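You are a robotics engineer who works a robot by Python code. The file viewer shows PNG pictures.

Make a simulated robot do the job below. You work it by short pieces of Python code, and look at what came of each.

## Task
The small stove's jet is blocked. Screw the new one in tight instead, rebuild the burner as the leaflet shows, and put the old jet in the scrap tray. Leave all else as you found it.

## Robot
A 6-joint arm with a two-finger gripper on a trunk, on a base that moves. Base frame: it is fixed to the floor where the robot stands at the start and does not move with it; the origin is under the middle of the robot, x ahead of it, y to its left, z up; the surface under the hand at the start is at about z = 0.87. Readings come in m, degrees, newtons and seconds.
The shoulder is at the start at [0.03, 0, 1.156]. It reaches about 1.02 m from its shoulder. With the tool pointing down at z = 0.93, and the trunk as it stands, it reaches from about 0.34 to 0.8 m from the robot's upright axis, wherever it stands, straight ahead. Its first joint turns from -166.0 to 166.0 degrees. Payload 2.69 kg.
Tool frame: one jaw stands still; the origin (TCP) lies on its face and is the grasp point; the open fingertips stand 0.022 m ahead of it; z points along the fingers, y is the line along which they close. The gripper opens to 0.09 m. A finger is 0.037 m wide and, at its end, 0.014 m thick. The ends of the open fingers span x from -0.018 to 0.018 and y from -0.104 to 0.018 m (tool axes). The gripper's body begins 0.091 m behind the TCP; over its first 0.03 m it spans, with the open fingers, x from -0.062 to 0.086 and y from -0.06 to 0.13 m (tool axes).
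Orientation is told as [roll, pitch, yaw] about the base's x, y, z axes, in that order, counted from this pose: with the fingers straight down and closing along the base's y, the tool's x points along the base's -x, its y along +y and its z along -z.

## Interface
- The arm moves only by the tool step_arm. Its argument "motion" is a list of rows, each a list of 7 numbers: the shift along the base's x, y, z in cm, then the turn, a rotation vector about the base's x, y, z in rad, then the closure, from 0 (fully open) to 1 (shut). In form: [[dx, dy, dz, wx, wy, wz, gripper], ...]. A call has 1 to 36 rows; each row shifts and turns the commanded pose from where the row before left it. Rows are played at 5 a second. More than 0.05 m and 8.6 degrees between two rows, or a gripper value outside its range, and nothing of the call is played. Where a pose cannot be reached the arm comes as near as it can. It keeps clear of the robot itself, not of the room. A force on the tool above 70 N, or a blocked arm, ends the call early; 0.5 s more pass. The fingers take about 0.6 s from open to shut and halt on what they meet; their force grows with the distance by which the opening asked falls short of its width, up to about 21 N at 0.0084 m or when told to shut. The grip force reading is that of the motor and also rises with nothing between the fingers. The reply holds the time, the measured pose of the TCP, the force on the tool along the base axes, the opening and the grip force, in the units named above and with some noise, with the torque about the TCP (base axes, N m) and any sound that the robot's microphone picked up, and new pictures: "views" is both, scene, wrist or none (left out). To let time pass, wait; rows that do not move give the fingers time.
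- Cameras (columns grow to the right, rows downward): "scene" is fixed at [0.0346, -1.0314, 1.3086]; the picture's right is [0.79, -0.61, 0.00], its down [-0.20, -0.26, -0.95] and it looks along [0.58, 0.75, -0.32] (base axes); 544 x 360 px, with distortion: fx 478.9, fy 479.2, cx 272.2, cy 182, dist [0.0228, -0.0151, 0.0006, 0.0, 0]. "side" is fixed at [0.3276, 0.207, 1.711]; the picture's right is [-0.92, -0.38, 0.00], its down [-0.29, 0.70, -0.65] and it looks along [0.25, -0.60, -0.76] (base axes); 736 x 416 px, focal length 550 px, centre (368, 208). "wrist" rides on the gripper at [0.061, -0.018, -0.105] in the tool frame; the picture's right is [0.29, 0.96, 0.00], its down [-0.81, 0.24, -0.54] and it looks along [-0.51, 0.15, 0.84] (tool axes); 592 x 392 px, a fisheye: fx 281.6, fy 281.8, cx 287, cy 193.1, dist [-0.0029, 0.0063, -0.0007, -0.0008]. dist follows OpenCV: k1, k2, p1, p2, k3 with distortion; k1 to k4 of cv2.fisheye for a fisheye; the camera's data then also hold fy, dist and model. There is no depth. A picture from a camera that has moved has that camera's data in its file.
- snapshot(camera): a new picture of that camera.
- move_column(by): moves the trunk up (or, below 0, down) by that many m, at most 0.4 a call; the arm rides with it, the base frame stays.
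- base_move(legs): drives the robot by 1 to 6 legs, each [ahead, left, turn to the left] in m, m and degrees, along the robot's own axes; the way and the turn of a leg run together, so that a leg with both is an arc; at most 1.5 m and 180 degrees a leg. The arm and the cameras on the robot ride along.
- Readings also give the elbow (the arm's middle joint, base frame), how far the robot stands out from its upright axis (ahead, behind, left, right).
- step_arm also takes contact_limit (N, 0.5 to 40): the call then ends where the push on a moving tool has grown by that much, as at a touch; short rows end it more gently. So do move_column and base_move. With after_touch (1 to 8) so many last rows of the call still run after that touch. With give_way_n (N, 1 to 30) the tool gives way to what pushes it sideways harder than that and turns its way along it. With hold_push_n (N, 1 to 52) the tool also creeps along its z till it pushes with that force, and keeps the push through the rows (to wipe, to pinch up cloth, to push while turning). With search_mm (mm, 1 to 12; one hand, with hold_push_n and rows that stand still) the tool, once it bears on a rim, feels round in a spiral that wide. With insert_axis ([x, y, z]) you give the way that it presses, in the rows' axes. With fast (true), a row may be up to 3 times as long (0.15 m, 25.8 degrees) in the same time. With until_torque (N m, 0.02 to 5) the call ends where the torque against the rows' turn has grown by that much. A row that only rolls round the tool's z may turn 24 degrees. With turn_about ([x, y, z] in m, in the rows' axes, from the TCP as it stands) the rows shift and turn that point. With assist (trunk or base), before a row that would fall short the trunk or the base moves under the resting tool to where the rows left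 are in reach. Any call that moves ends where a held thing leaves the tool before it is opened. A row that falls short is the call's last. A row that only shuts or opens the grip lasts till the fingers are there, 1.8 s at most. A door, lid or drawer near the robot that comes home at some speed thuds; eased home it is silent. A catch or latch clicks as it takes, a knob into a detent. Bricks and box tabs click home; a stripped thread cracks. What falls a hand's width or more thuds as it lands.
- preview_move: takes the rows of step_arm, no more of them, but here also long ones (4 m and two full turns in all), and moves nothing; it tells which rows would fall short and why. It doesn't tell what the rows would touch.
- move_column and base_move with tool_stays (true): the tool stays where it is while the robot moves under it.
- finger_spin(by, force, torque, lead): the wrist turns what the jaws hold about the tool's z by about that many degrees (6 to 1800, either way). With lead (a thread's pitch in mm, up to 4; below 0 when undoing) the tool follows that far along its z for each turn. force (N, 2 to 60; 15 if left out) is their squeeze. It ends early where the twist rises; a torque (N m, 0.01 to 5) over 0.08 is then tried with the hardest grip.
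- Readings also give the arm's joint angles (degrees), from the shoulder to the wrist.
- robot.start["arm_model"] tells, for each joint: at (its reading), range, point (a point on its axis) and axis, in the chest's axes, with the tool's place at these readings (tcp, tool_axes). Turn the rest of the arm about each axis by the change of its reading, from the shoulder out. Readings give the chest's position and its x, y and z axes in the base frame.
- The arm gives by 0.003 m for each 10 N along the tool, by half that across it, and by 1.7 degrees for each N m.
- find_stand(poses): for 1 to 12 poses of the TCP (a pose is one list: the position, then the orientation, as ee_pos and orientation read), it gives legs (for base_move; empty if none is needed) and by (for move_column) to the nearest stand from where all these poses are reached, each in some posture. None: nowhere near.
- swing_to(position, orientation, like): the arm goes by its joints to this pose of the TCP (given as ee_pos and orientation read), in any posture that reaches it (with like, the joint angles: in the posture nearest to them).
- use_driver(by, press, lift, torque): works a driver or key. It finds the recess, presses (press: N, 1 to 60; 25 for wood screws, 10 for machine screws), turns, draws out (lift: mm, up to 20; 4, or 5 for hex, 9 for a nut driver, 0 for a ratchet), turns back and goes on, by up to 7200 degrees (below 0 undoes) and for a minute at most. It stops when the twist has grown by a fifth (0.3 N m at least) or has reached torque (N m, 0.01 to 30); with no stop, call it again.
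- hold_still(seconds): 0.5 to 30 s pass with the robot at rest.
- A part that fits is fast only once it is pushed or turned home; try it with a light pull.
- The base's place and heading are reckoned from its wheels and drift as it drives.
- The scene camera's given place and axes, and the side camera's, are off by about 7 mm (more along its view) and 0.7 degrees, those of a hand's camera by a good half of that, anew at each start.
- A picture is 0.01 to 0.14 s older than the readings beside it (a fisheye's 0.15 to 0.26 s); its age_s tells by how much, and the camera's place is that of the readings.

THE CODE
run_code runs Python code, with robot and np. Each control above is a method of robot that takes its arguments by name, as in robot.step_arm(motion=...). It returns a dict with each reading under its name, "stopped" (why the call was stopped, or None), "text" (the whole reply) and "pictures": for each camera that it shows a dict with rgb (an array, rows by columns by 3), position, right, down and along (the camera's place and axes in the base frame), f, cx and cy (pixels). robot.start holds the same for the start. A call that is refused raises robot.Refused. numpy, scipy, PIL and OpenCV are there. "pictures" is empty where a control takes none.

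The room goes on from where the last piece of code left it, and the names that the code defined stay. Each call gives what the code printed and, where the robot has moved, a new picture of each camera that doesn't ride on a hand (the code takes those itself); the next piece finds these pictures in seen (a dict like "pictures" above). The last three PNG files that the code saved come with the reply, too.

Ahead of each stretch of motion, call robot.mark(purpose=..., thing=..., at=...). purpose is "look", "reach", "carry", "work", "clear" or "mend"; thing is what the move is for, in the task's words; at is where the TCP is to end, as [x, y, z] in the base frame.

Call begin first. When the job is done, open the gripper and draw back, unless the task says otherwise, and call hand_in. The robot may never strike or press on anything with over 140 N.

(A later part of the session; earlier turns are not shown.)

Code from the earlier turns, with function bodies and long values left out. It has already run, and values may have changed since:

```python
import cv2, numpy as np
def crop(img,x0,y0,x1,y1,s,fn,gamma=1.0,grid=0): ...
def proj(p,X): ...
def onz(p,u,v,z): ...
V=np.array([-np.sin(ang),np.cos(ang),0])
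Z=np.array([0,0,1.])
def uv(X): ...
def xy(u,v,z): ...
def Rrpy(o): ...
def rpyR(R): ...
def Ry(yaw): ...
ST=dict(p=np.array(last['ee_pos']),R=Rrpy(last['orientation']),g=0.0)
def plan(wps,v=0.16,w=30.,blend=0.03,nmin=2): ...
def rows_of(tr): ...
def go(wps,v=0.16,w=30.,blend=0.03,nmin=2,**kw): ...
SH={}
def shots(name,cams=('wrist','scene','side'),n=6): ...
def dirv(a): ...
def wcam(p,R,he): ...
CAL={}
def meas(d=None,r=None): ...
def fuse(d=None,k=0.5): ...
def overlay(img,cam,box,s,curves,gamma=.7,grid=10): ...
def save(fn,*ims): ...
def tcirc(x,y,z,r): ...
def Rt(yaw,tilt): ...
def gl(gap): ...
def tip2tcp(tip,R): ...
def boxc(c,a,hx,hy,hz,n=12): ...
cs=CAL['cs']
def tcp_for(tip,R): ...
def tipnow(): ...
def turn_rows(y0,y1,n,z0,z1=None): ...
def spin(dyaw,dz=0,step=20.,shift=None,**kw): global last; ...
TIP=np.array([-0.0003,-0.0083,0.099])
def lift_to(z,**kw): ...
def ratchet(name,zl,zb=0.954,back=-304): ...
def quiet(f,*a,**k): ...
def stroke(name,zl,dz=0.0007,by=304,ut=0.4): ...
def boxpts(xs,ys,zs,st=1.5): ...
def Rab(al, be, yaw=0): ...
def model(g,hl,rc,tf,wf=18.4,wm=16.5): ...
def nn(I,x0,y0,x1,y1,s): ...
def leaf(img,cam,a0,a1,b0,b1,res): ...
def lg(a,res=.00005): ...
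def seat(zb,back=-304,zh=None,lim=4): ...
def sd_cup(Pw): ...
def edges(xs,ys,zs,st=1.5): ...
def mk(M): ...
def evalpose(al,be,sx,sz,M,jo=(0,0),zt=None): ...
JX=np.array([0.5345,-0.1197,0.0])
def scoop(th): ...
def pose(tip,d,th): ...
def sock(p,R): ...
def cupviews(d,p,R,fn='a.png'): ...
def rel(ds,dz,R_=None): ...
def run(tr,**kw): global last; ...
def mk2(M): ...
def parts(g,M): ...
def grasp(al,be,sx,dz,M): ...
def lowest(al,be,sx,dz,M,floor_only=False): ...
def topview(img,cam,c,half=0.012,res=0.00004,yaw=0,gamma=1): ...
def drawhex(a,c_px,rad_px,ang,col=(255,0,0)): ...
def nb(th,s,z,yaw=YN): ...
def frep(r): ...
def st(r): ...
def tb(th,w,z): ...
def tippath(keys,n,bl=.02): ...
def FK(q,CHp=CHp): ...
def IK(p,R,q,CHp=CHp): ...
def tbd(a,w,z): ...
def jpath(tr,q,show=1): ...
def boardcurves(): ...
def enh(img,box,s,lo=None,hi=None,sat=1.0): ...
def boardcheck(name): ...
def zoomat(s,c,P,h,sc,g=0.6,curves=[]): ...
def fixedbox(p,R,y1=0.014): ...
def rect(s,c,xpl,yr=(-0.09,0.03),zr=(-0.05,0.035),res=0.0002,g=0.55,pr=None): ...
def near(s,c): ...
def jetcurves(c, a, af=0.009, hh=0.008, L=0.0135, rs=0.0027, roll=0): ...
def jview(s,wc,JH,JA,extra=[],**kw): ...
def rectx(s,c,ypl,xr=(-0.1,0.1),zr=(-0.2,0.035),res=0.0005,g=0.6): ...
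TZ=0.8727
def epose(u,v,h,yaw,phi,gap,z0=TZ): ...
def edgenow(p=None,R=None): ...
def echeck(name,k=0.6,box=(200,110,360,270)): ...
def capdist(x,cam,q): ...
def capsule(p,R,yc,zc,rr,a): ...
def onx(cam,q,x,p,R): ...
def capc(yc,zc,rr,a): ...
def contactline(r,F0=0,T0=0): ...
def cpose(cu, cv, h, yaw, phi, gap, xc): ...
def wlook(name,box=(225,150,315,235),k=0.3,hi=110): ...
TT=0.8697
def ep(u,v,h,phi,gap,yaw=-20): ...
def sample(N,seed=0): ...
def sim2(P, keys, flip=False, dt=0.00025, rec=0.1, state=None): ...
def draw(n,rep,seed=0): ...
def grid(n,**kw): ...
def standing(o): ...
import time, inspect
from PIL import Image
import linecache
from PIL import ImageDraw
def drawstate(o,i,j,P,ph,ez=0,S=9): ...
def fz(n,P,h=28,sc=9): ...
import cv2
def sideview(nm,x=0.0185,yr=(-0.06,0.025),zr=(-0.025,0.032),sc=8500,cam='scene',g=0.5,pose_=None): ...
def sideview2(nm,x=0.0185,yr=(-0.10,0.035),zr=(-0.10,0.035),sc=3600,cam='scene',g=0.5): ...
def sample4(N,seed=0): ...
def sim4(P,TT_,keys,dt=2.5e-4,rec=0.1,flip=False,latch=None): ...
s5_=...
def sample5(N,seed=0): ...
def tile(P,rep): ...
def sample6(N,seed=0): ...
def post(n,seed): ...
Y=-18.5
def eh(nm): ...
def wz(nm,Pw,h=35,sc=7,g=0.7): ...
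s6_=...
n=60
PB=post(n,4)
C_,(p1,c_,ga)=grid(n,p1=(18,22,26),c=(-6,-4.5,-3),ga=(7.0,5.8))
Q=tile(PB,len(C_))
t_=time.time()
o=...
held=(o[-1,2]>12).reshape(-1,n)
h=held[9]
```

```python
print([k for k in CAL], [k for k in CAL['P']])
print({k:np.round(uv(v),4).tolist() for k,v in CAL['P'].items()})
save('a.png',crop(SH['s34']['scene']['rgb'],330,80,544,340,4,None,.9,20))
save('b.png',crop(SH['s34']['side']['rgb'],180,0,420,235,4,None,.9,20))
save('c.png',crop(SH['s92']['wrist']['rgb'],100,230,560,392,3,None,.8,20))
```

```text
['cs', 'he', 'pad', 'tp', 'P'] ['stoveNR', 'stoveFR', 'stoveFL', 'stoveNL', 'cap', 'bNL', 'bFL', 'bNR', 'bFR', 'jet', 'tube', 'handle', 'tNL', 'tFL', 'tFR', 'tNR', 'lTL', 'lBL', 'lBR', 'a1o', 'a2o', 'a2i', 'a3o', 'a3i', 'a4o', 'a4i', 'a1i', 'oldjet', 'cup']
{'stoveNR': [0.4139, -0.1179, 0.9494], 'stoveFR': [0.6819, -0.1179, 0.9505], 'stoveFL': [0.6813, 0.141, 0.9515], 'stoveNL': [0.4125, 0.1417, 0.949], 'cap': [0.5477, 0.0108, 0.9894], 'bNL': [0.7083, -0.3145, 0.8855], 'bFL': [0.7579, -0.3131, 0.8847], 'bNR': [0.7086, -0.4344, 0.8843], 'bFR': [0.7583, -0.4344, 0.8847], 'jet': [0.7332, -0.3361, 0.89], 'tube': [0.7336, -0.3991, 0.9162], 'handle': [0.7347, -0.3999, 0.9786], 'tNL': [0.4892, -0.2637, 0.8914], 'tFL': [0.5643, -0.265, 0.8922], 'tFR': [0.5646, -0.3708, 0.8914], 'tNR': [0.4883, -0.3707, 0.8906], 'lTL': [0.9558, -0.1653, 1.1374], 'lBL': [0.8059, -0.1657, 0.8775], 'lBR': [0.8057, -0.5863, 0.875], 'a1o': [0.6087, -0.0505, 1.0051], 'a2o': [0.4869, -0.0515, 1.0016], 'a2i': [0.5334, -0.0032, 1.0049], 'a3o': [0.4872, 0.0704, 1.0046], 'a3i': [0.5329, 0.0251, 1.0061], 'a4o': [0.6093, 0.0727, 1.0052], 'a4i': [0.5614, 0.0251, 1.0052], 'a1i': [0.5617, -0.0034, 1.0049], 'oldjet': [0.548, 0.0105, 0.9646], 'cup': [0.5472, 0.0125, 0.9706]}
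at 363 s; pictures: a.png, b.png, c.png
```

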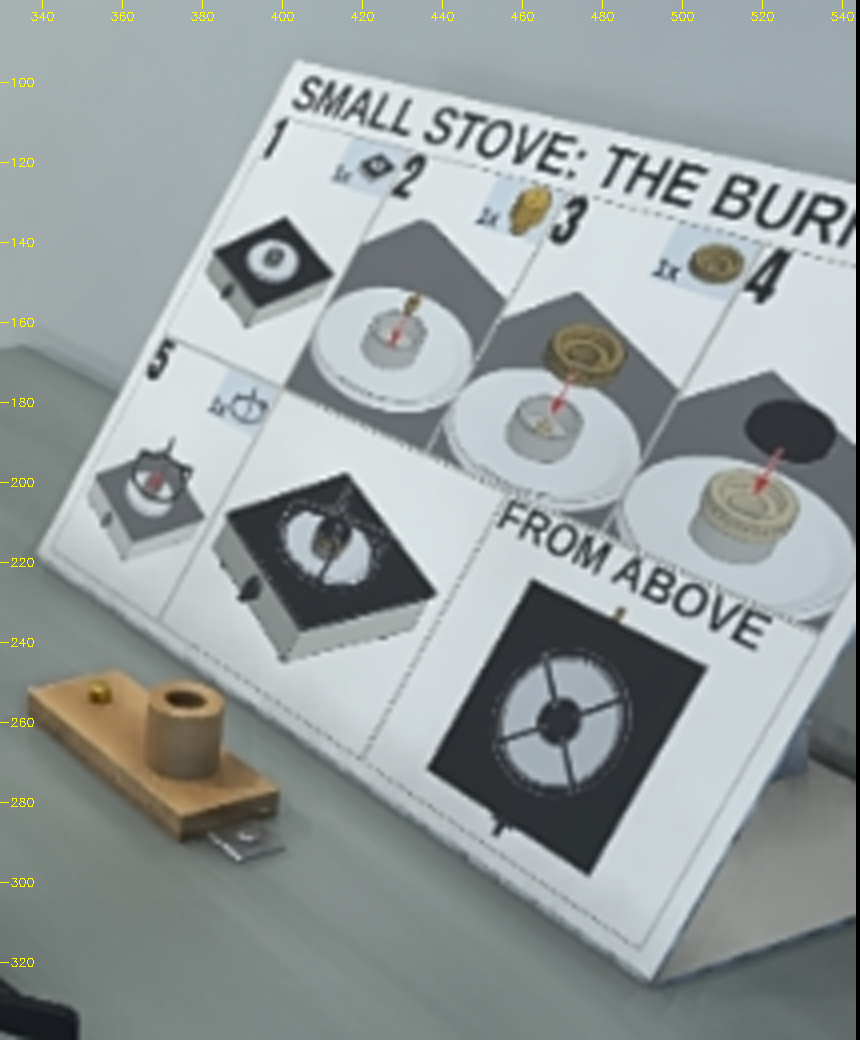

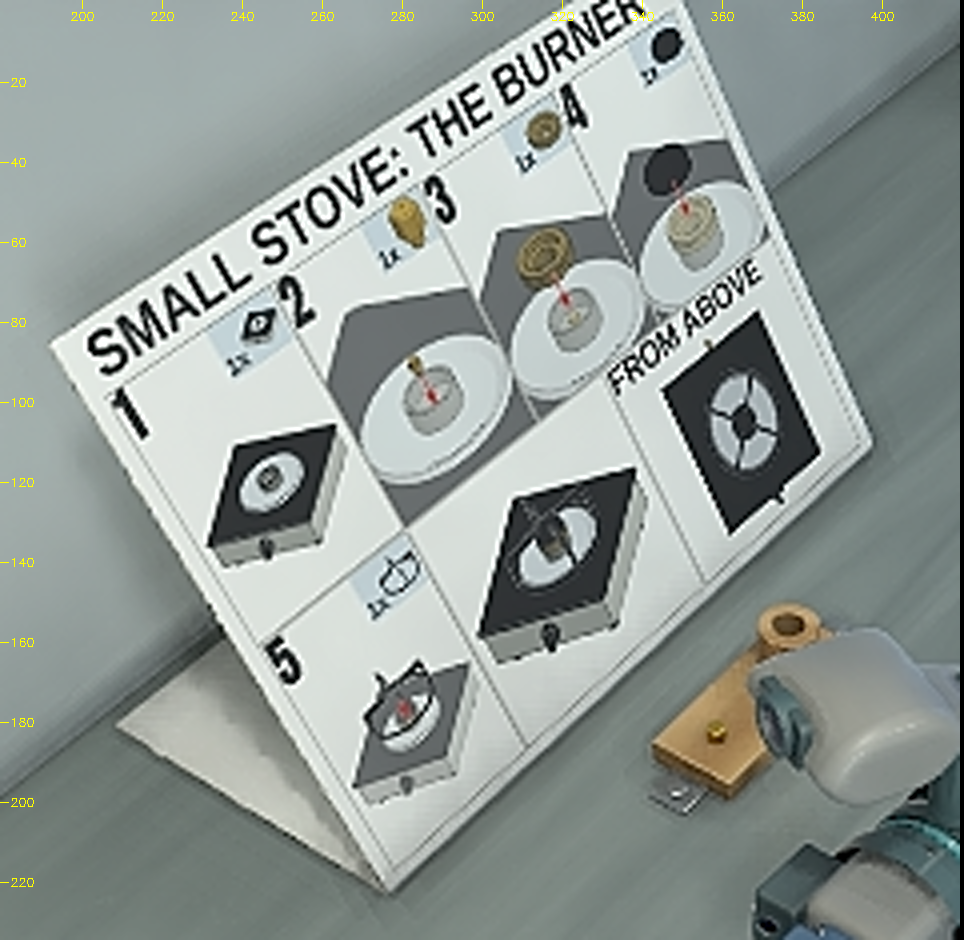

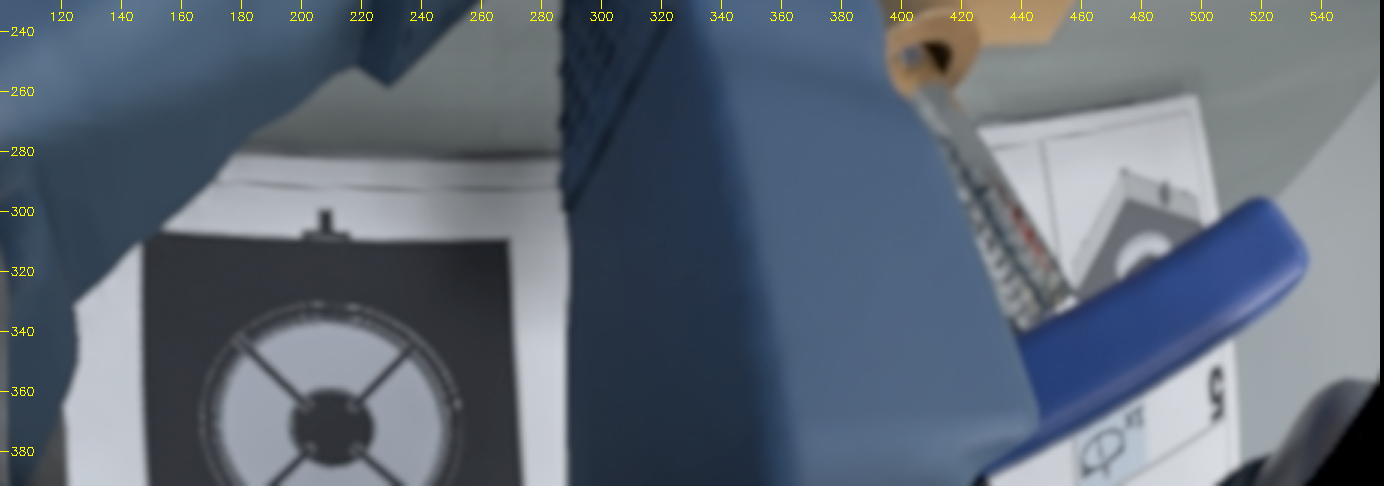

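```python
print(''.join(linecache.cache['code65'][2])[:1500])
def topview(img,cam,Pc,h=0.012,sc=20000,g=0.8,rot=0):
    a=np.arange(-h,h,1/sc); A,B=np.meshgrid(a,-a); Pp=Pc+A.reshape(-1,1)*dirv(rot)+B.reshape(-1,1)*dirv(rot+90)
    q=proj(cam,Pp).astype(np.float32).reshape(*A.shape,2); im=cv2.remap(img,q[...,0],q[...,1],cv2.INTER_CUBIC)
    I=Image.fromarray((255*(im/255.)**g).astype(np.uint8)); D=ImageDraw.Draw(I); c=h*sc
    st=0.005 if h<0.03 else 0.01
    for x in np.arange(-int(h/st),int(h/st)+1)*st:
        for y in np.arange(-int(h/st),int(h/st)+1)*st: D.ellipse([c+x*sc-1,c+y*sc-1,c+x*sc+1,c+y*sc+1],fill='red')
    return I
w37=wcam(*SH['s37']['pose'],CAL['he'])
I1=topview(SH['s37']['wrist']['rgb'],w37,np.array([0.6336,-0.5003,0.8935]))
W=Image.new('RGB',(1450,480)); W.paste(I1,(0,0))
for i,nm in enumerate(('s18','s19')):
    w_=wcam(*meas(SH[nm]),CAL['he']); W.paste(topview(SH[nm]['wrist']['rgb'],w_,np.array([0.6336,-0.5003,0.8935])),(485*(i+1),0))
W.save('a.png')
HP=xy(0.7347,-0.3999,0.97)
save('b.png',zoomat('s92','scene',HP,45,8,0.8),zoomat('s92','side',HP,45,8,0.8))
```

```text
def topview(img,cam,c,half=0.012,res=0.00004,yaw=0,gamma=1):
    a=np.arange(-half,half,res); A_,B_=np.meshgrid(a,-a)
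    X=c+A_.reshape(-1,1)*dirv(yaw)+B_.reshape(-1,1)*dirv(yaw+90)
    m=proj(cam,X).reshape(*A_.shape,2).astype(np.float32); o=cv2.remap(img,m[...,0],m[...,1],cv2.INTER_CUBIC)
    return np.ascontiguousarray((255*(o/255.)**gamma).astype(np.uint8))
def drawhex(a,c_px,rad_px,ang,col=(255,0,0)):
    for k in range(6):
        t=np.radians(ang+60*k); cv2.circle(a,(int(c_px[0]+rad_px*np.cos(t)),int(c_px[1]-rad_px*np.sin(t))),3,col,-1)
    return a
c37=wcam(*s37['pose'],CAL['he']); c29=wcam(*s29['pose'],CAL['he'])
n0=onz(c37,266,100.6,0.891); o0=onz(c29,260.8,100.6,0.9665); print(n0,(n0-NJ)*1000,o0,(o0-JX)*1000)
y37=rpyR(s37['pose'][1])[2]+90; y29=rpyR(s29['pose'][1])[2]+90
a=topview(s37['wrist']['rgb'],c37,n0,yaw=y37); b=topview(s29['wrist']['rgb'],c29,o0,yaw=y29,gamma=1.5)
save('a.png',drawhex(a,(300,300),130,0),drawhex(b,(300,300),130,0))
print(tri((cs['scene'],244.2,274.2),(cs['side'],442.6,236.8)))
at 363 s; pictures: a.png, b.png
```

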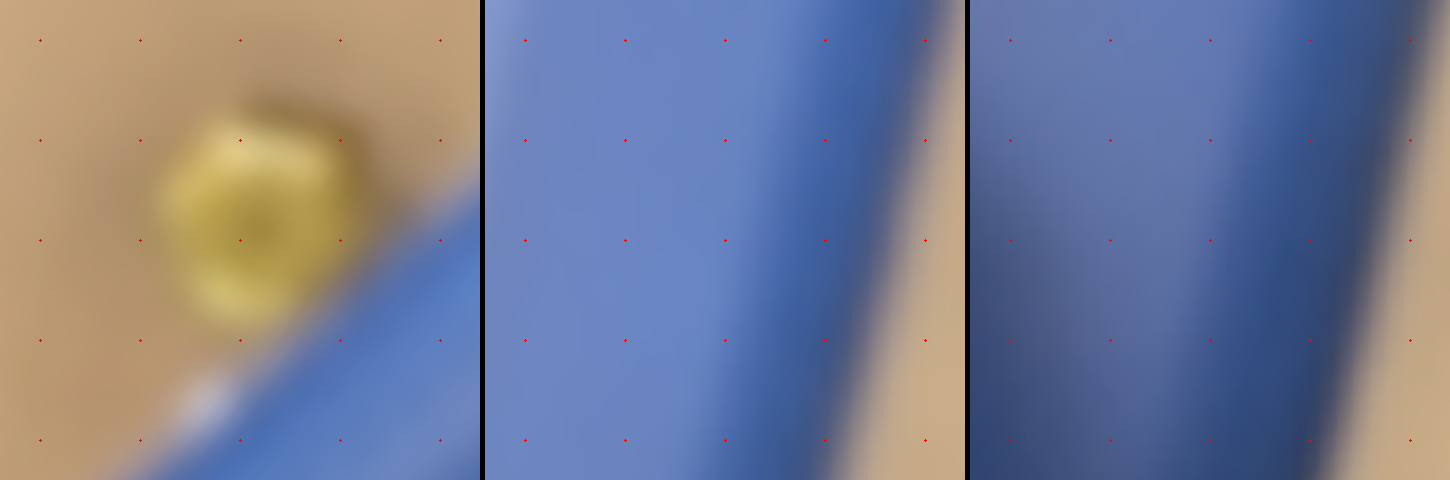

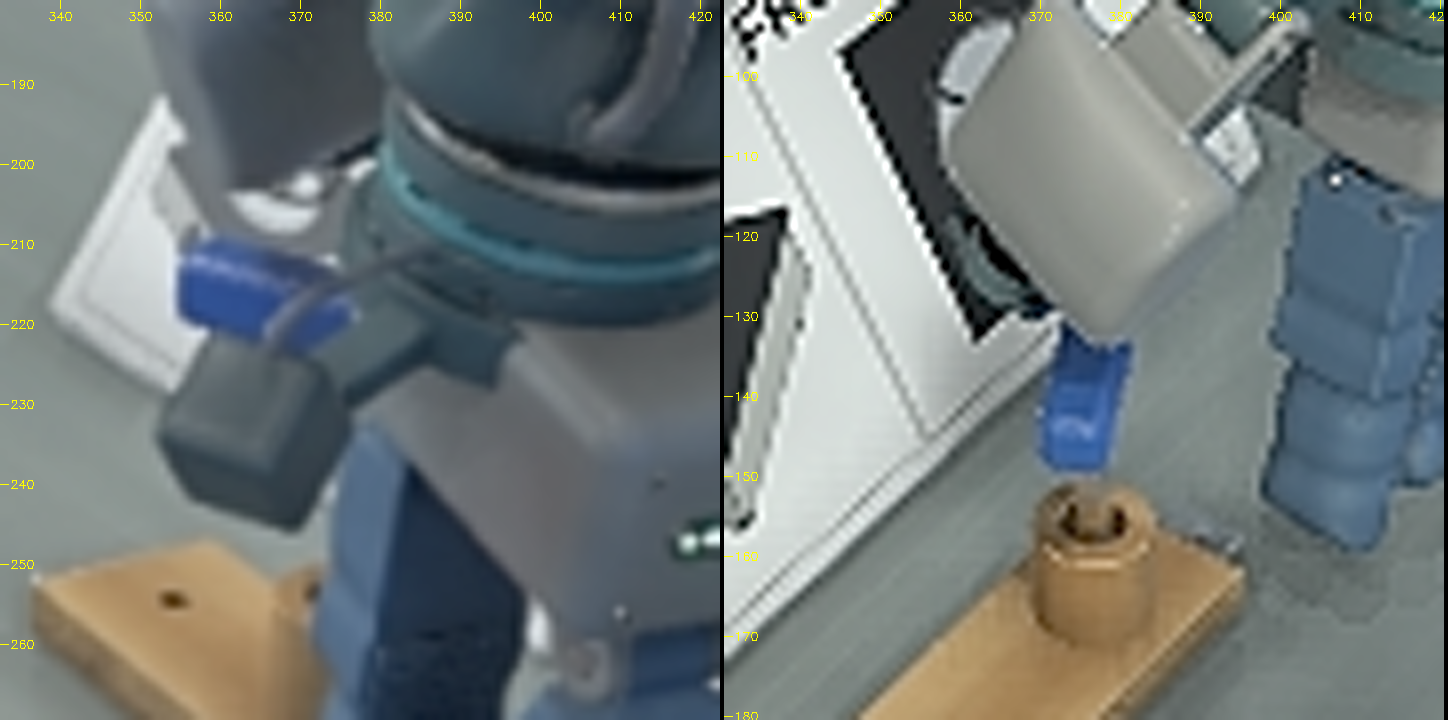

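```python
W=Image.new('RGB',(1500,1000))
for i,nm in enumerate(('s17','s89','s92')):
    for j,c in enumerate(('side','scene')):
        if c=='side': I=topview(SH[nm][c]['rgb'],cs[c],xy(0.7336,-0.3991,0.985),h=0.06,sc=4100,rot=-13.7)
        else: I=Image.fromarray(np.array(zoomat(nm,'scene',xy(0.7347,-0.3999,0.97),30,8,0.8)))
        W.paste(I,(500*i,500*j))
W.save('a.png')
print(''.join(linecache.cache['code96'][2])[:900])
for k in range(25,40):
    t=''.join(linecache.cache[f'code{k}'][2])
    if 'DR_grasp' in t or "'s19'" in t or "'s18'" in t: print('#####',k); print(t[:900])
```

```text
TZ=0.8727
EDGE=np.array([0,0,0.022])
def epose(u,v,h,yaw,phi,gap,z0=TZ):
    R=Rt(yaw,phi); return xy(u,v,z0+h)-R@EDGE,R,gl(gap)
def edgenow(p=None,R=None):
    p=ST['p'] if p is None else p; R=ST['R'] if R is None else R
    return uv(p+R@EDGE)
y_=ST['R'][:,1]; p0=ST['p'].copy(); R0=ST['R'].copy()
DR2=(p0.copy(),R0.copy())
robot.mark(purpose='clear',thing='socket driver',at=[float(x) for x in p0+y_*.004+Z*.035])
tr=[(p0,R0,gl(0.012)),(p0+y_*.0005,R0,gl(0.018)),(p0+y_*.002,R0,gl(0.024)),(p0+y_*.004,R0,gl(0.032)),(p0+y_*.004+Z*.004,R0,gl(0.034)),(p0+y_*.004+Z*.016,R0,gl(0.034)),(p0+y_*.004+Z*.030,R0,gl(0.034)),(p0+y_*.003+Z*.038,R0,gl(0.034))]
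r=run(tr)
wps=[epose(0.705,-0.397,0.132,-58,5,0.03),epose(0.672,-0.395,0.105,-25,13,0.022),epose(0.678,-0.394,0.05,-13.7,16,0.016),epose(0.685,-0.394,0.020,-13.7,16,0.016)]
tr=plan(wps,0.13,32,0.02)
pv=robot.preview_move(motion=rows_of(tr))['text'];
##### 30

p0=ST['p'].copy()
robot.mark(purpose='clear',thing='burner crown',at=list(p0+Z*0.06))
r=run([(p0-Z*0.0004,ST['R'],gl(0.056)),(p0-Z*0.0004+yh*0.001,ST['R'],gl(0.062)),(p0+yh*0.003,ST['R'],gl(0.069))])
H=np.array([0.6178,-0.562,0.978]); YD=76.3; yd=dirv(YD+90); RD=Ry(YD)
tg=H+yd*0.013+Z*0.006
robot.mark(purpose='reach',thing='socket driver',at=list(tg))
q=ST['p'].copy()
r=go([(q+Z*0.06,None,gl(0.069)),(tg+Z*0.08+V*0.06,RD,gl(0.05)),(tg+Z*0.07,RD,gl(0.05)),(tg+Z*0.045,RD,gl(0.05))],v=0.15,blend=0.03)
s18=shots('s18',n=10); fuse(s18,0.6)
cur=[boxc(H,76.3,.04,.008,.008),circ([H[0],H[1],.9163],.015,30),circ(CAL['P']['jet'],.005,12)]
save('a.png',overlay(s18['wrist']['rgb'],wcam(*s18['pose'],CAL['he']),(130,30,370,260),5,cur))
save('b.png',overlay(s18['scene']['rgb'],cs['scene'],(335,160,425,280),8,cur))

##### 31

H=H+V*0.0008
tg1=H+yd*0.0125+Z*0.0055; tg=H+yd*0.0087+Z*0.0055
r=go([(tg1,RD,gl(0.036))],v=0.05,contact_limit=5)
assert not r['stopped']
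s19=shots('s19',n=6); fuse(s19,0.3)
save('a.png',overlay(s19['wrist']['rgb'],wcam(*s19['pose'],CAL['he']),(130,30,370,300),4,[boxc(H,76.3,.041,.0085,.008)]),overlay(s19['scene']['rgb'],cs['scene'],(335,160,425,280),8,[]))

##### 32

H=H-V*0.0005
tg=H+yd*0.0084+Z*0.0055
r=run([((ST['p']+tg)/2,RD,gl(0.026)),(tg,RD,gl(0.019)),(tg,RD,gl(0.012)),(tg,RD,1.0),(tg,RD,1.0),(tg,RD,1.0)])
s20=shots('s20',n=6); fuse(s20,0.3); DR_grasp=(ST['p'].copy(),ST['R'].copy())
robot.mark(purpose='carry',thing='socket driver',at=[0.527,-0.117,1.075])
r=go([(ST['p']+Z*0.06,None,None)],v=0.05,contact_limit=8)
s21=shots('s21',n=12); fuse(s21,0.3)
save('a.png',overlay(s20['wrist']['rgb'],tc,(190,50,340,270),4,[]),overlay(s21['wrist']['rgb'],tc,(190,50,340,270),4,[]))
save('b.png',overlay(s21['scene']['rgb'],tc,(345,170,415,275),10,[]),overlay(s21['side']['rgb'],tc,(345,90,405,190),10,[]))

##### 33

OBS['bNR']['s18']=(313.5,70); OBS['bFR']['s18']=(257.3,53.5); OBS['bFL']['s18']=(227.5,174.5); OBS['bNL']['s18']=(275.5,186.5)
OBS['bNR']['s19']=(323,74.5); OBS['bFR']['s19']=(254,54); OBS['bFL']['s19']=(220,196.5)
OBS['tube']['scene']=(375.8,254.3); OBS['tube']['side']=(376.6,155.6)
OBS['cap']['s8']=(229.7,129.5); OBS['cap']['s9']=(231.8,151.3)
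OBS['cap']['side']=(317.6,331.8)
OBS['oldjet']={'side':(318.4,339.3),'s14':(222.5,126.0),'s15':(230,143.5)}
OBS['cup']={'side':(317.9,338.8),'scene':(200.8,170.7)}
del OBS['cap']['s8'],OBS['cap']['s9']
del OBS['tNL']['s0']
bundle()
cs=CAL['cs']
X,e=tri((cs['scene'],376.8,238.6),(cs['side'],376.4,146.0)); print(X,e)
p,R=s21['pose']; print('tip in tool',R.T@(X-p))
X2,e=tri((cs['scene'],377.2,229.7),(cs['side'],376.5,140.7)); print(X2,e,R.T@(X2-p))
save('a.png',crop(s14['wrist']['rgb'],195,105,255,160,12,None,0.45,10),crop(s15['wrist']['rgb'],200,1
at 363 s; pictures: a.png
```

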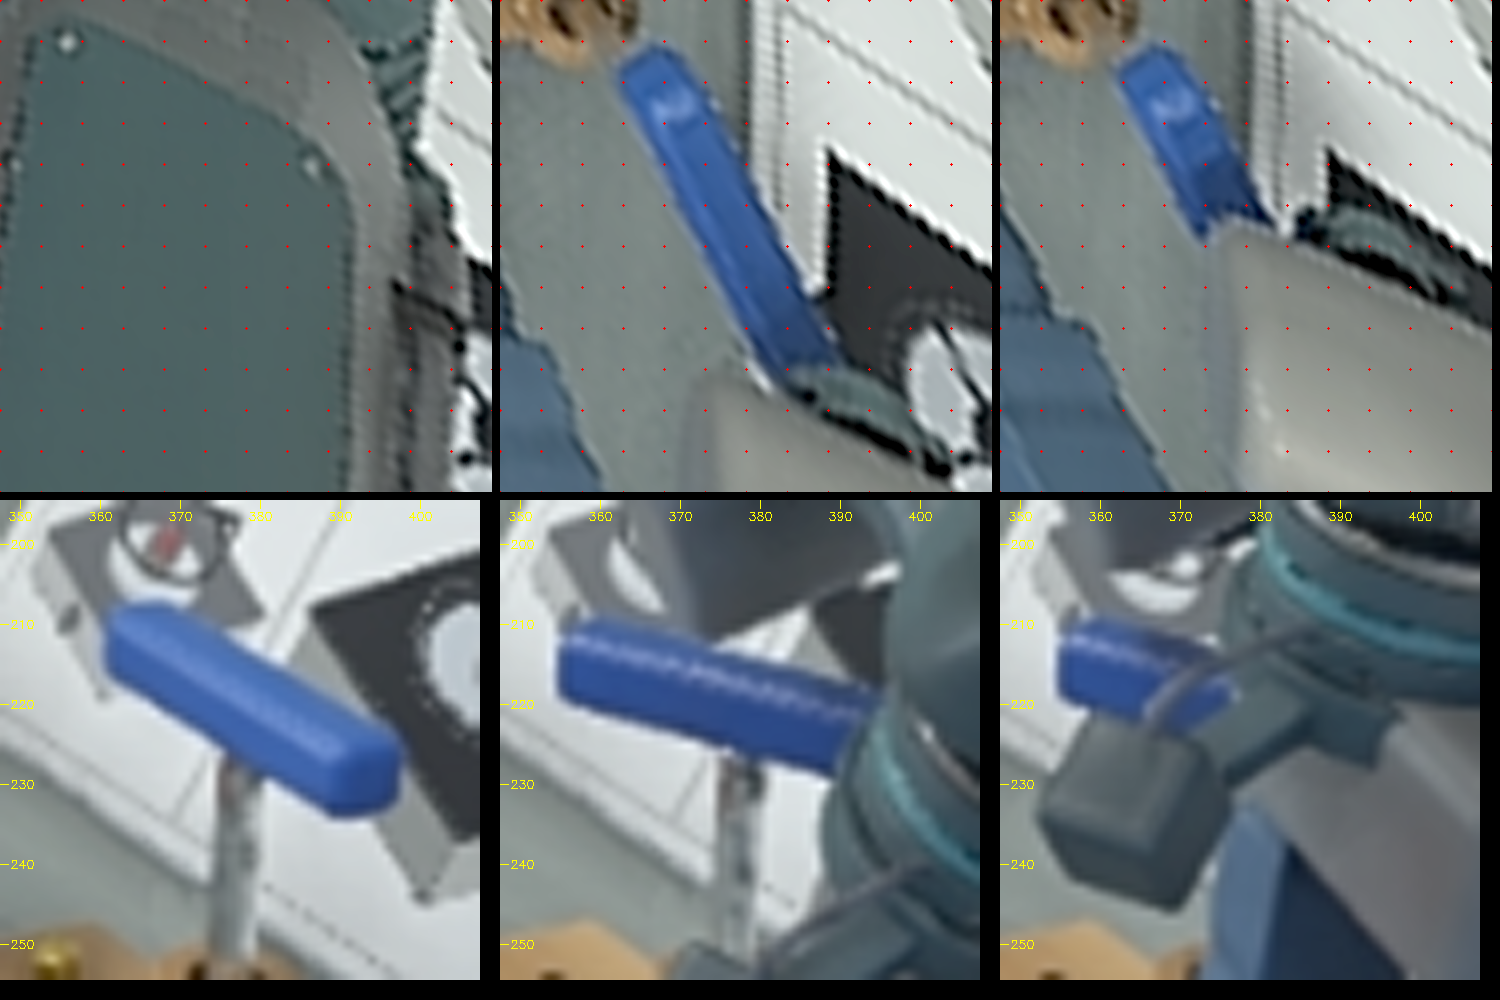

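```python
fuse(SH['s92'],0.6)
e=edgenow(); h0=e[2]-TT
H=np.array([0.6180,-0.5622,0.978]); YD=-76.0; yd=dirv(YD+90); RD=Ry(YD)
robot.mark(purpose='reach',thing='socket driver',at=[float(x) for x in H+yd*0.0084+Z*0.0055])
tr=[ep(e[0],e[1],h0+0.003,11.4,0.0,Y),ep(e[0],e[1],h0+0.009,11,0.012,Y),ep(e[0],e[1],h0+0.016,10.3,0.03,Y),ep(e[0],e[1],h0+0.021,9.8,0.04,Y),ep(e[0],e[1],h0+0.023,9.5,0.04,Y)]
r=run(tr)
s93=shots('s93',n=24); fuse(s93,0.5); w93=wcam(*s93['pose'],CAL['he'])
JN=onz(cs['scene'],388.3,302.0,TZ+0.007); print(uv(JN))
q=proj(w93,JN)[0].astype(int)
save('a.png',overlay(s93['wrist']['rgb'],w93,(q[0]-30,q[1]-30,q[0]+30,q[1]+30),12,[],0.8,10),zoomat('s93','scene',JN,12,30,0.8))
save('b.png',zoomat('s93','side',JN,12,30,0.8),np.array(topview(s93['wrist']['rgb'],w93,JN*[1,1,0]+Z*(TT+0.0143),h=0.012,sc=30000)))
```

```text
meas [ 0.5698 -0.6199  0.908 ] [ 11.4197  -0.0585 -18.4574] diff mm [ 0.5271  1.1494 -0.6266]
t 364.2 pos [0.5698, -0.6187, 0.9322] ori [9.9, 0.0, -18.5] F [-0.5, 0.0, -0.5] T [0.02, 0.04, 0.02] gap 0.0403 gf 0.0 J [42.9, 60.6, 0.0, 59.1, 10.0, 64.6, -29.4] stop None
   > joints allow a turn about the tool's z of: [200.0, -140.0]
   cmd [ 0.5699 -0.6196  0.9314] [  9.5   0.  -18.5] err mm [-0.055   0.9479  0.8374]
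   meas [ 0.5696 -0.619   0.9324] [  9.9296  -0.0184 -18.4223] diff mm [-0.2598  0.6751  1.0258]
[ 0.7002 -0.4812  0.8797]
at 364 s; pictures: scene, side, a.png, b.png
```

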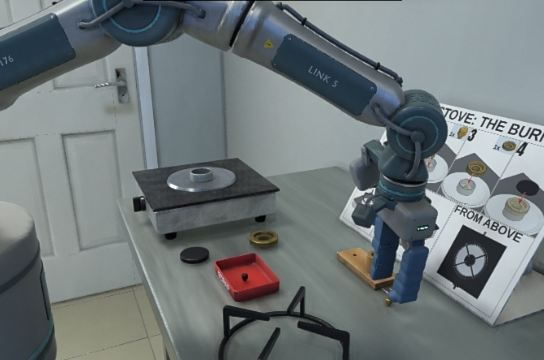

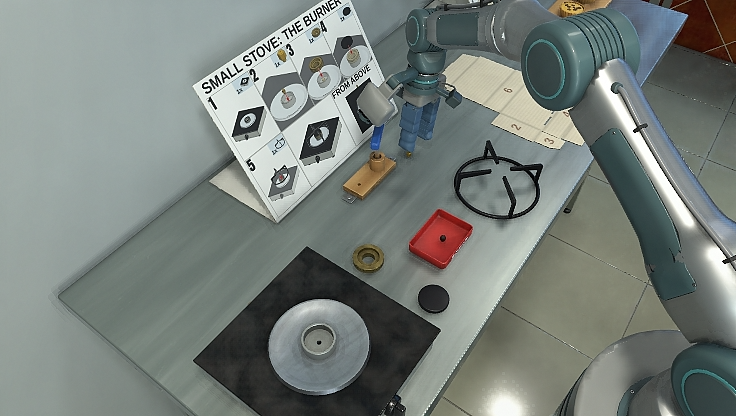

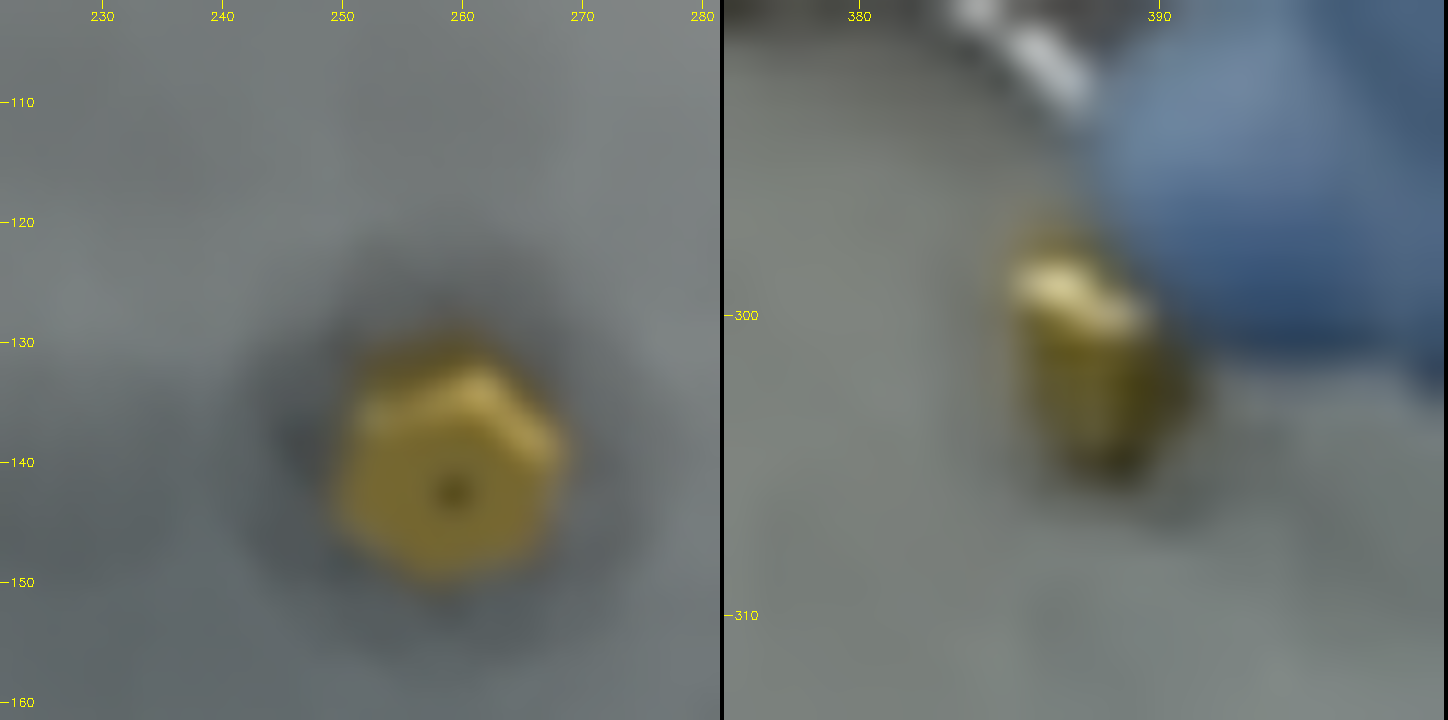

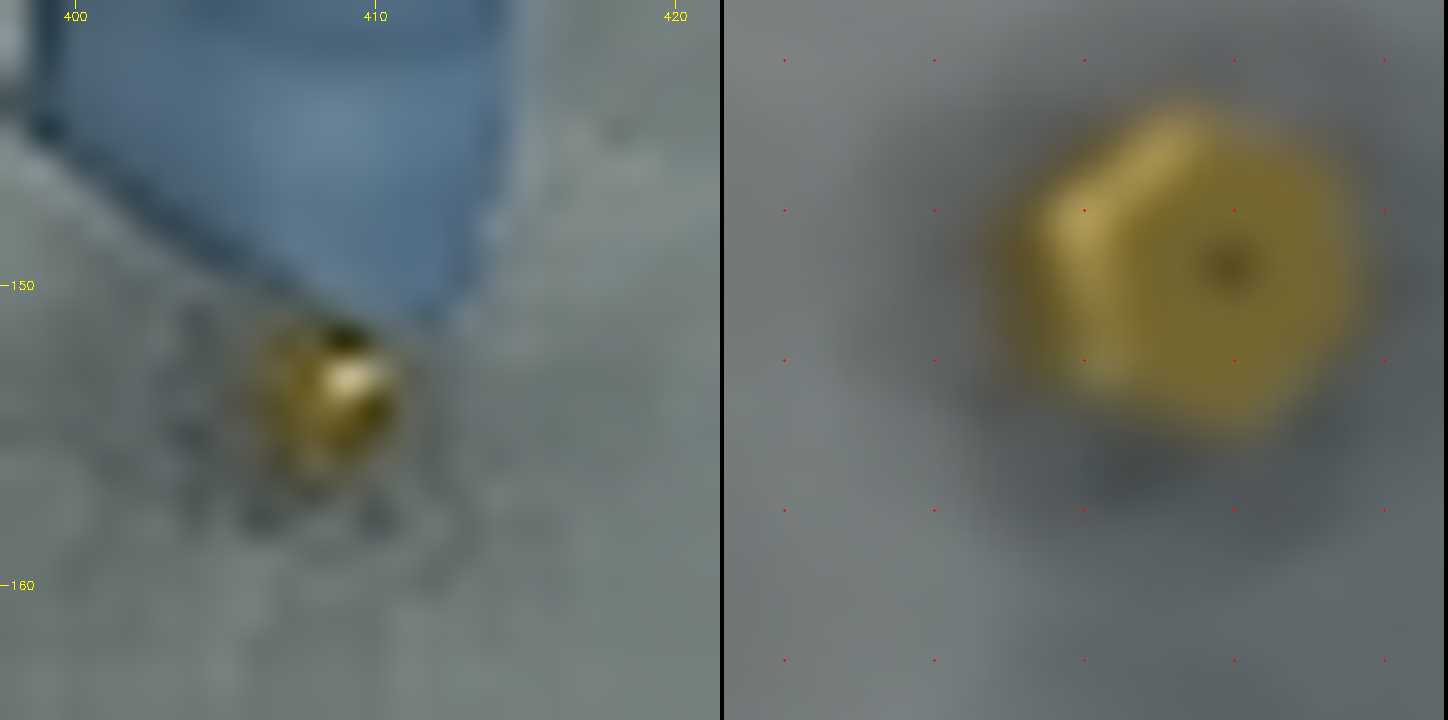

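```python
JN=onz(w93,259.3,142.7,TT+0.0143); print(JN,uv(JN))
tg=H+yd*0.013+Z*0.006
p0=ST['p'].copy()
wps=[(p0+Z*0.09+V*0.003,Rt(-38,3),gl(0.045)),(tg+Z*0.062-V*0.015,Ry(-68),gl(0.05)),(tg+Z*0.045,RD,gl(0.05))]
tr=plan(wps,0.12,32,0.02)
for p,R,g in tr: print(np.round(edgenow(p,R),3),np.round(rpyR(R)))
pv=robot.preview_move(motion=rows_of(tr))['text']; print(pv)
```

```text
[ 0.5712 -0.6303  0.884 ] [ 0.7042 -0.4771  0.884 ]
[ 0.701 -0.463  0.916] [  9.   0. -20.]
[ 0.701 -0.463  0.931] [  8.   0. -23.]
[ 0.701 -0.463  0.95 ] [  7.   0. -27.]
[ 0.701 -0.463  0.969] [  5.   0. -31.]
[ 0.701 -0.462  0.987] [  4.   0. -36.]
[ 0.705 -0.458  1.   ] [  3.   0. -40.]
[ 0.711 -0.45   1.006] [  2.   0. -45.]
[ 0.719 -0.441  1.01 ] [  2.   0. -50.]
[ 0.726 -0.432  1.014] [  1.   0. -55.]
[ 0.734 -0.423  1.018] [  1.   0. -60.]
[ 0.741 -0.413  1.021] [  0.   0. -65.]
[ 0.744 -0.404  1.017] [  0.   0. -71.]
[ 0.745 -0.397  1.01 ] [  0.   0. -75.]
[ 0.745 -0.394  1.007] [  0.   0. -76.]
every row is in reach
at 364 s; pictures: scene, side
```

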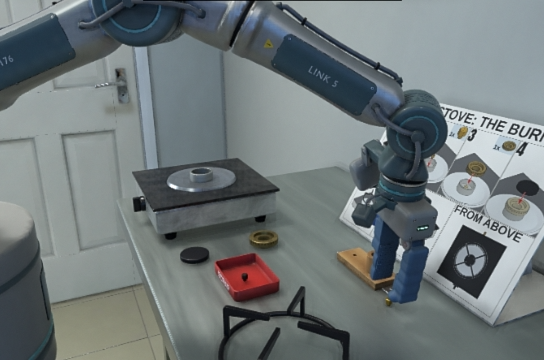

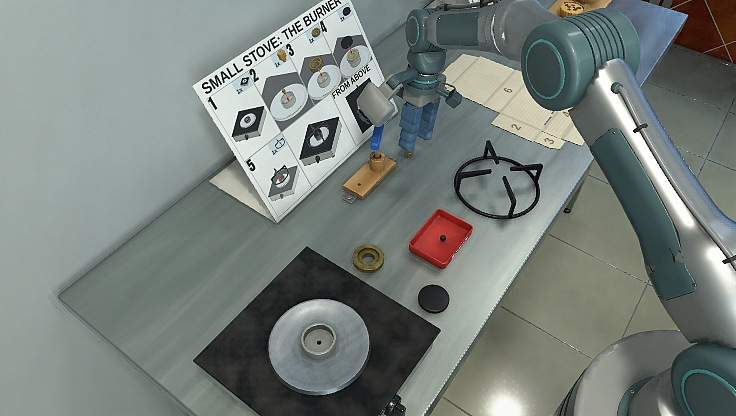

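```python
r=run(tr)
s94=shots('s94',n=12); fuse(s94,0.5)
def hview(nm,Hc,az):
    w_=wcam(*SH[nm]['pose'],CAL['he'])
    return overlay(SH[nm]['wrist']['rgb'],w_,(190,50,350,260),4,[boxc(Hc,az,.041,.0085,.008)])
save('a.png',hview('s18',np.array([0.6178,-0.562,0.978])+V*0.0003,76.3),hview('s94',H,104))
```

```text
t 367.4 pos [0.6312, -0.5588, 1.0305] ori [0.0, -0.2, -76.1] F [0.1, -0.5, 0.6] T [0.0, -0.02, 0.02] gap 0.0494 gf 0.1 J [33.0, 53.6, 0.0, 56.8, -0.2, 69.3, 42.8] stop None
   > joints allow a turn about the tool's z of: [130.0, -210.0]
   cmd [ 0.6306 -0.5591  1.029 ] [  0.   0. -76.] err mm [0.5862 0.255  1.5   ]
   meas [ 0.6316 -0.559   1.031 ] [  0.0245  -0.2139 -76.0682] diff mm [0.9532 0.0055 1.98  ]
at 367 s; pictures: scene, side, a.png
```

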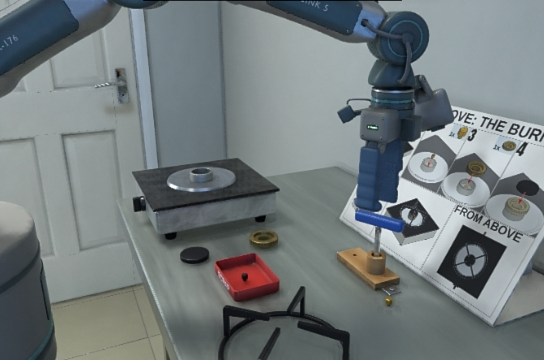

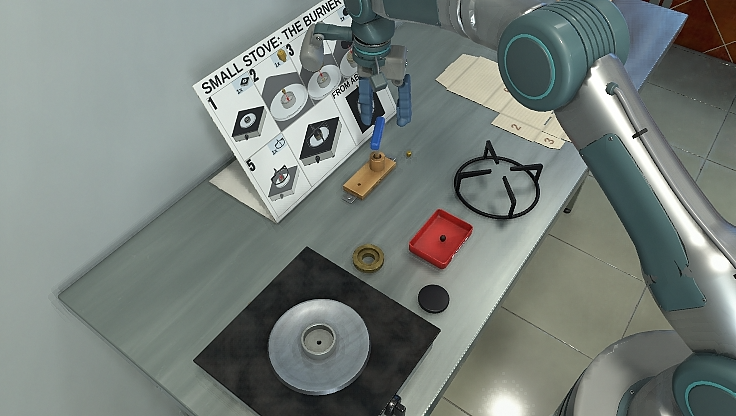

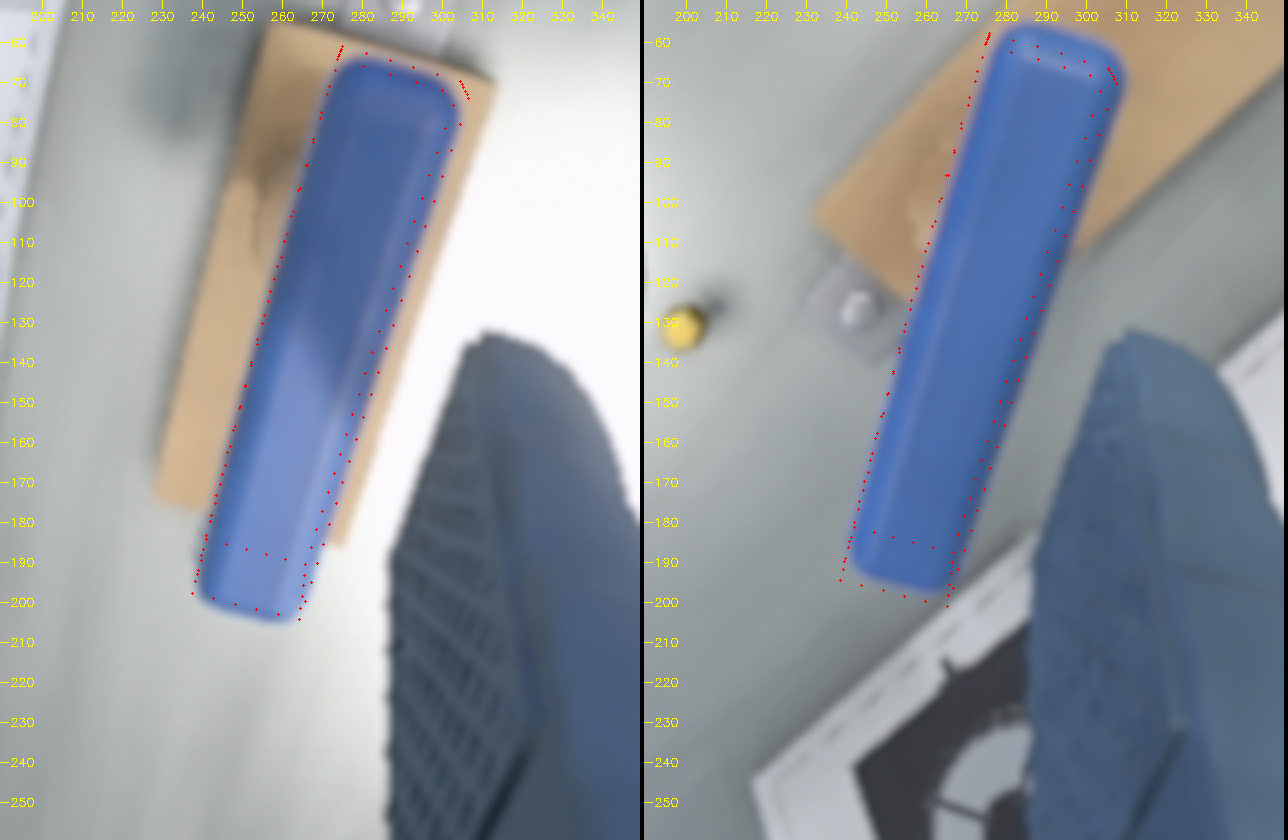

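```python
H=H+dirv(104)*0.0016+yd*0.0008; YD=-76.5; RD=Ry(YD); yd=dirv(YD+90)
tg1=H+yd*0.0125+Z*0.0055; tg=H+yd*0.0084+Z*0.0055
r=go([(tg1,RD,gl(0.036))],v=0.05,contact_limit=5)
assert not r['stopped']
s95=shots('s95',n=6); fuse(s95,0.3)
def hview(nm,Hc,az,box=(190,30,370,300),sc=3):
    w_=wcam(*SH[nm]['pose'],CAL['he'])
    return overlay(SH[nm]['wrist']['rgb'],w_,box,sc,[boxc(Hc,az,.041,.0085,.008)])
save('a.png',hview('s19',np.array([0.6178,-0.562,0.978])+V*0.0003,76.3),hview('s95',H,103.5))
```

```text
t 369.8 pos [0.6296, -0.5585, 0.9814] ori [-0.3, 0.2, -76.7] F [0.5, 0.7, -0.4] T [0.02, 0.03, 0.06] gap 0.0363 gf 0.0 J [33.0, 56.3, 0.0, 59.1, -0.1, 64.7, 43.5] stop None
   > joints allow a turn about the tool's z of: [120.0, -210.0]
   cmd [ 0.6305 -0.5575  0.9835] [  0.    0.  -76.5] err mm [-0.9438 -0.9641 -2.1   ]
   meas [ 0.6305 -0.5587  0.9819] [ -0.3194   0.1631 -76.6579] diff mm [-0.0761 -1.1996 -1.6235]
at 370 s; pictures: scene, side, a.png
```

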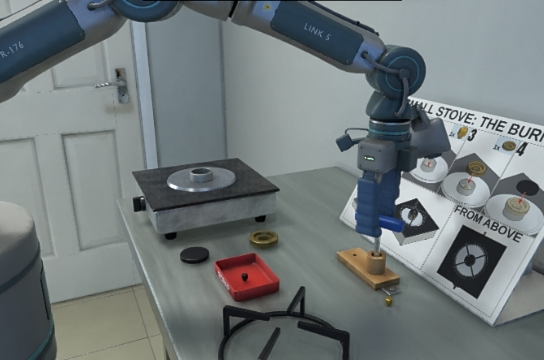

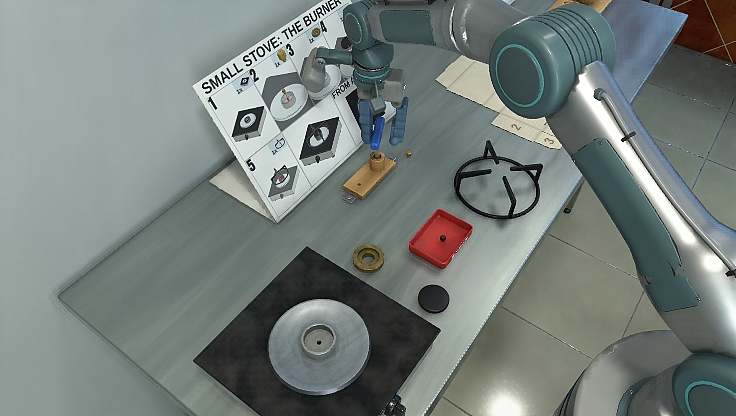

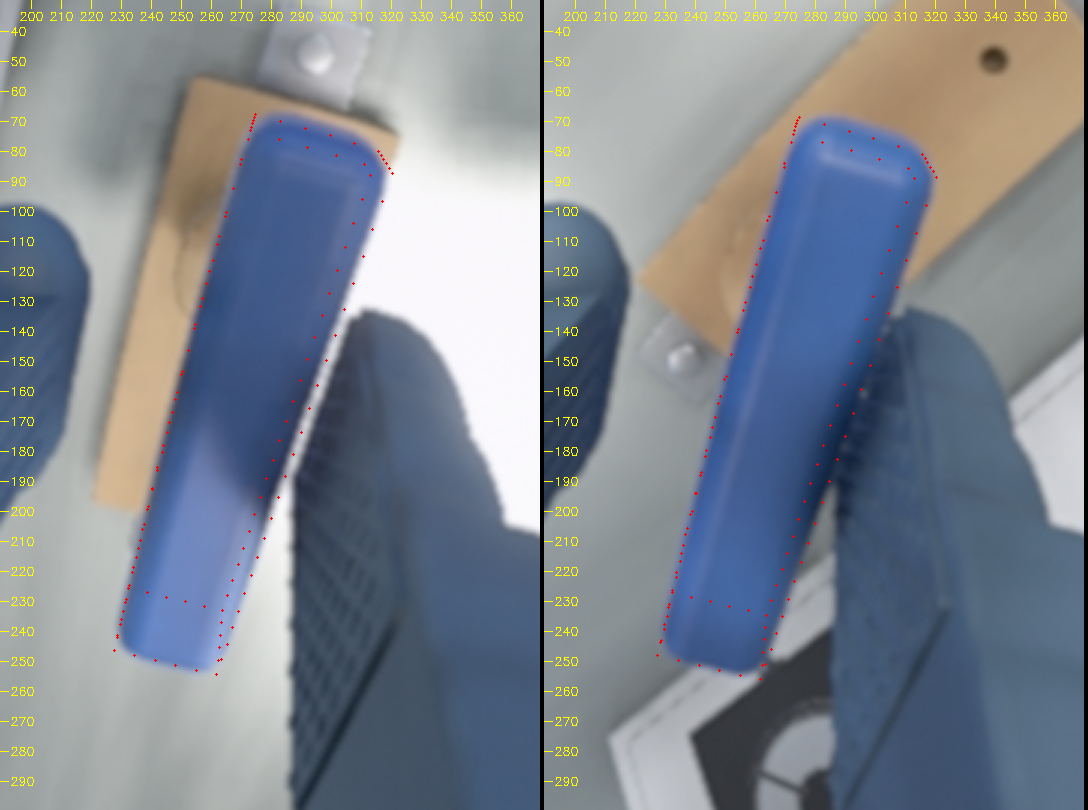

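```python
tg=ST['p']-yd*0.0037+dirv(104)*0.0003+Z*0.0003
r=run([((ST['p']+tg)/2,RD,gl(0.026)),(tg,RD,gl(0.019)),(tg,RD,gl(0.012)),(tg,RD,1.0),(tg,RD,1.0),(tg,RD,1.0)])
s96=shots('s96',n=6); fuse(s96,0.3); DR3=(ST['p'].copy(),ST['R'].copy())
assert r['finger_force']>15
robot.mark(purpose='carry',thing='socket driver, to the standing new jet',at=[float(x) for x in tcp_for(JN*[1,1,0]+Z*0.89,Ry(-106))])
r=go([(ST['p']+Z*0.05,None,None)],v=0.05,contact_limit=8)
s97=shots('s97',n=20); fuse(s97,0.4)
save('a.png',*[crop(SH[n]['wrist']['rgb'],200,50,340,270,3,None,1,10) for n in ('s21','s37','s97')])
p,R=s97['pose']; t=p+R@TIP
save('b.png',zoomat('s97','scene',t+Z*.01,16,22,0.8,sock(p,R)),zoomat('s97','side',t+Z*.01,16,22,0.8,sock(p,R)))
```

```text
t 371.6 pos [0.6277, -0.5589, 0.9824] ori [-0.2, 0.2, -76.7] F [0.5, -0.5, 0.5] T [-0.01, 0.02, 0.01] gap 0.0171 gf 20.4 J [33.1, 55.8, 0.0, 60.1, 0.0, 63.9, 43.3] stop None
   > mean force: [0.27, 0.06, 0.12]
   > joints allow a turn about the tool's z of: [130.0, -210.0]
   cmd [ 0.6269 -0.5585  0.9833] [  0.    0.  -76.5] err mm [ 0.8494 -0.4315 -0.913 ]
   meas [ 0.628  -0.5586  0.9825] [ -0.0856   0.1123 -76.5869] diff mm [ 1.1842 -0.139  -0.7711]
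t 374.4 pos [0.6266, -0.5588, 1.0316] ori [-0.2, 0.2, -76.7] F [0.0, -0.2, -1.3] T [0.01, 0.02, -0.02] gap 0.0171 gf 20.8 J [33.1, 52.8, 0.0, 58.1, 0.0, 68.9, 43.3] stop None
   > joints allow a turn about the tool's z of: [130.0, -210.0]
   cmd [ 0.6272 -0.5585  1.0331] [ -0.0257   0.0337 -76.5261] err mm [-0.6059 -0.2898 -1.4816]
   meas [ 0.6273 -0.5588  1.0318] [ -0.1349   0.131  -76.6489] diff mm [ 0.1239 -0.2705 -1.3264]
at 374 s; pictures: scene, side, a.png, b.png
```

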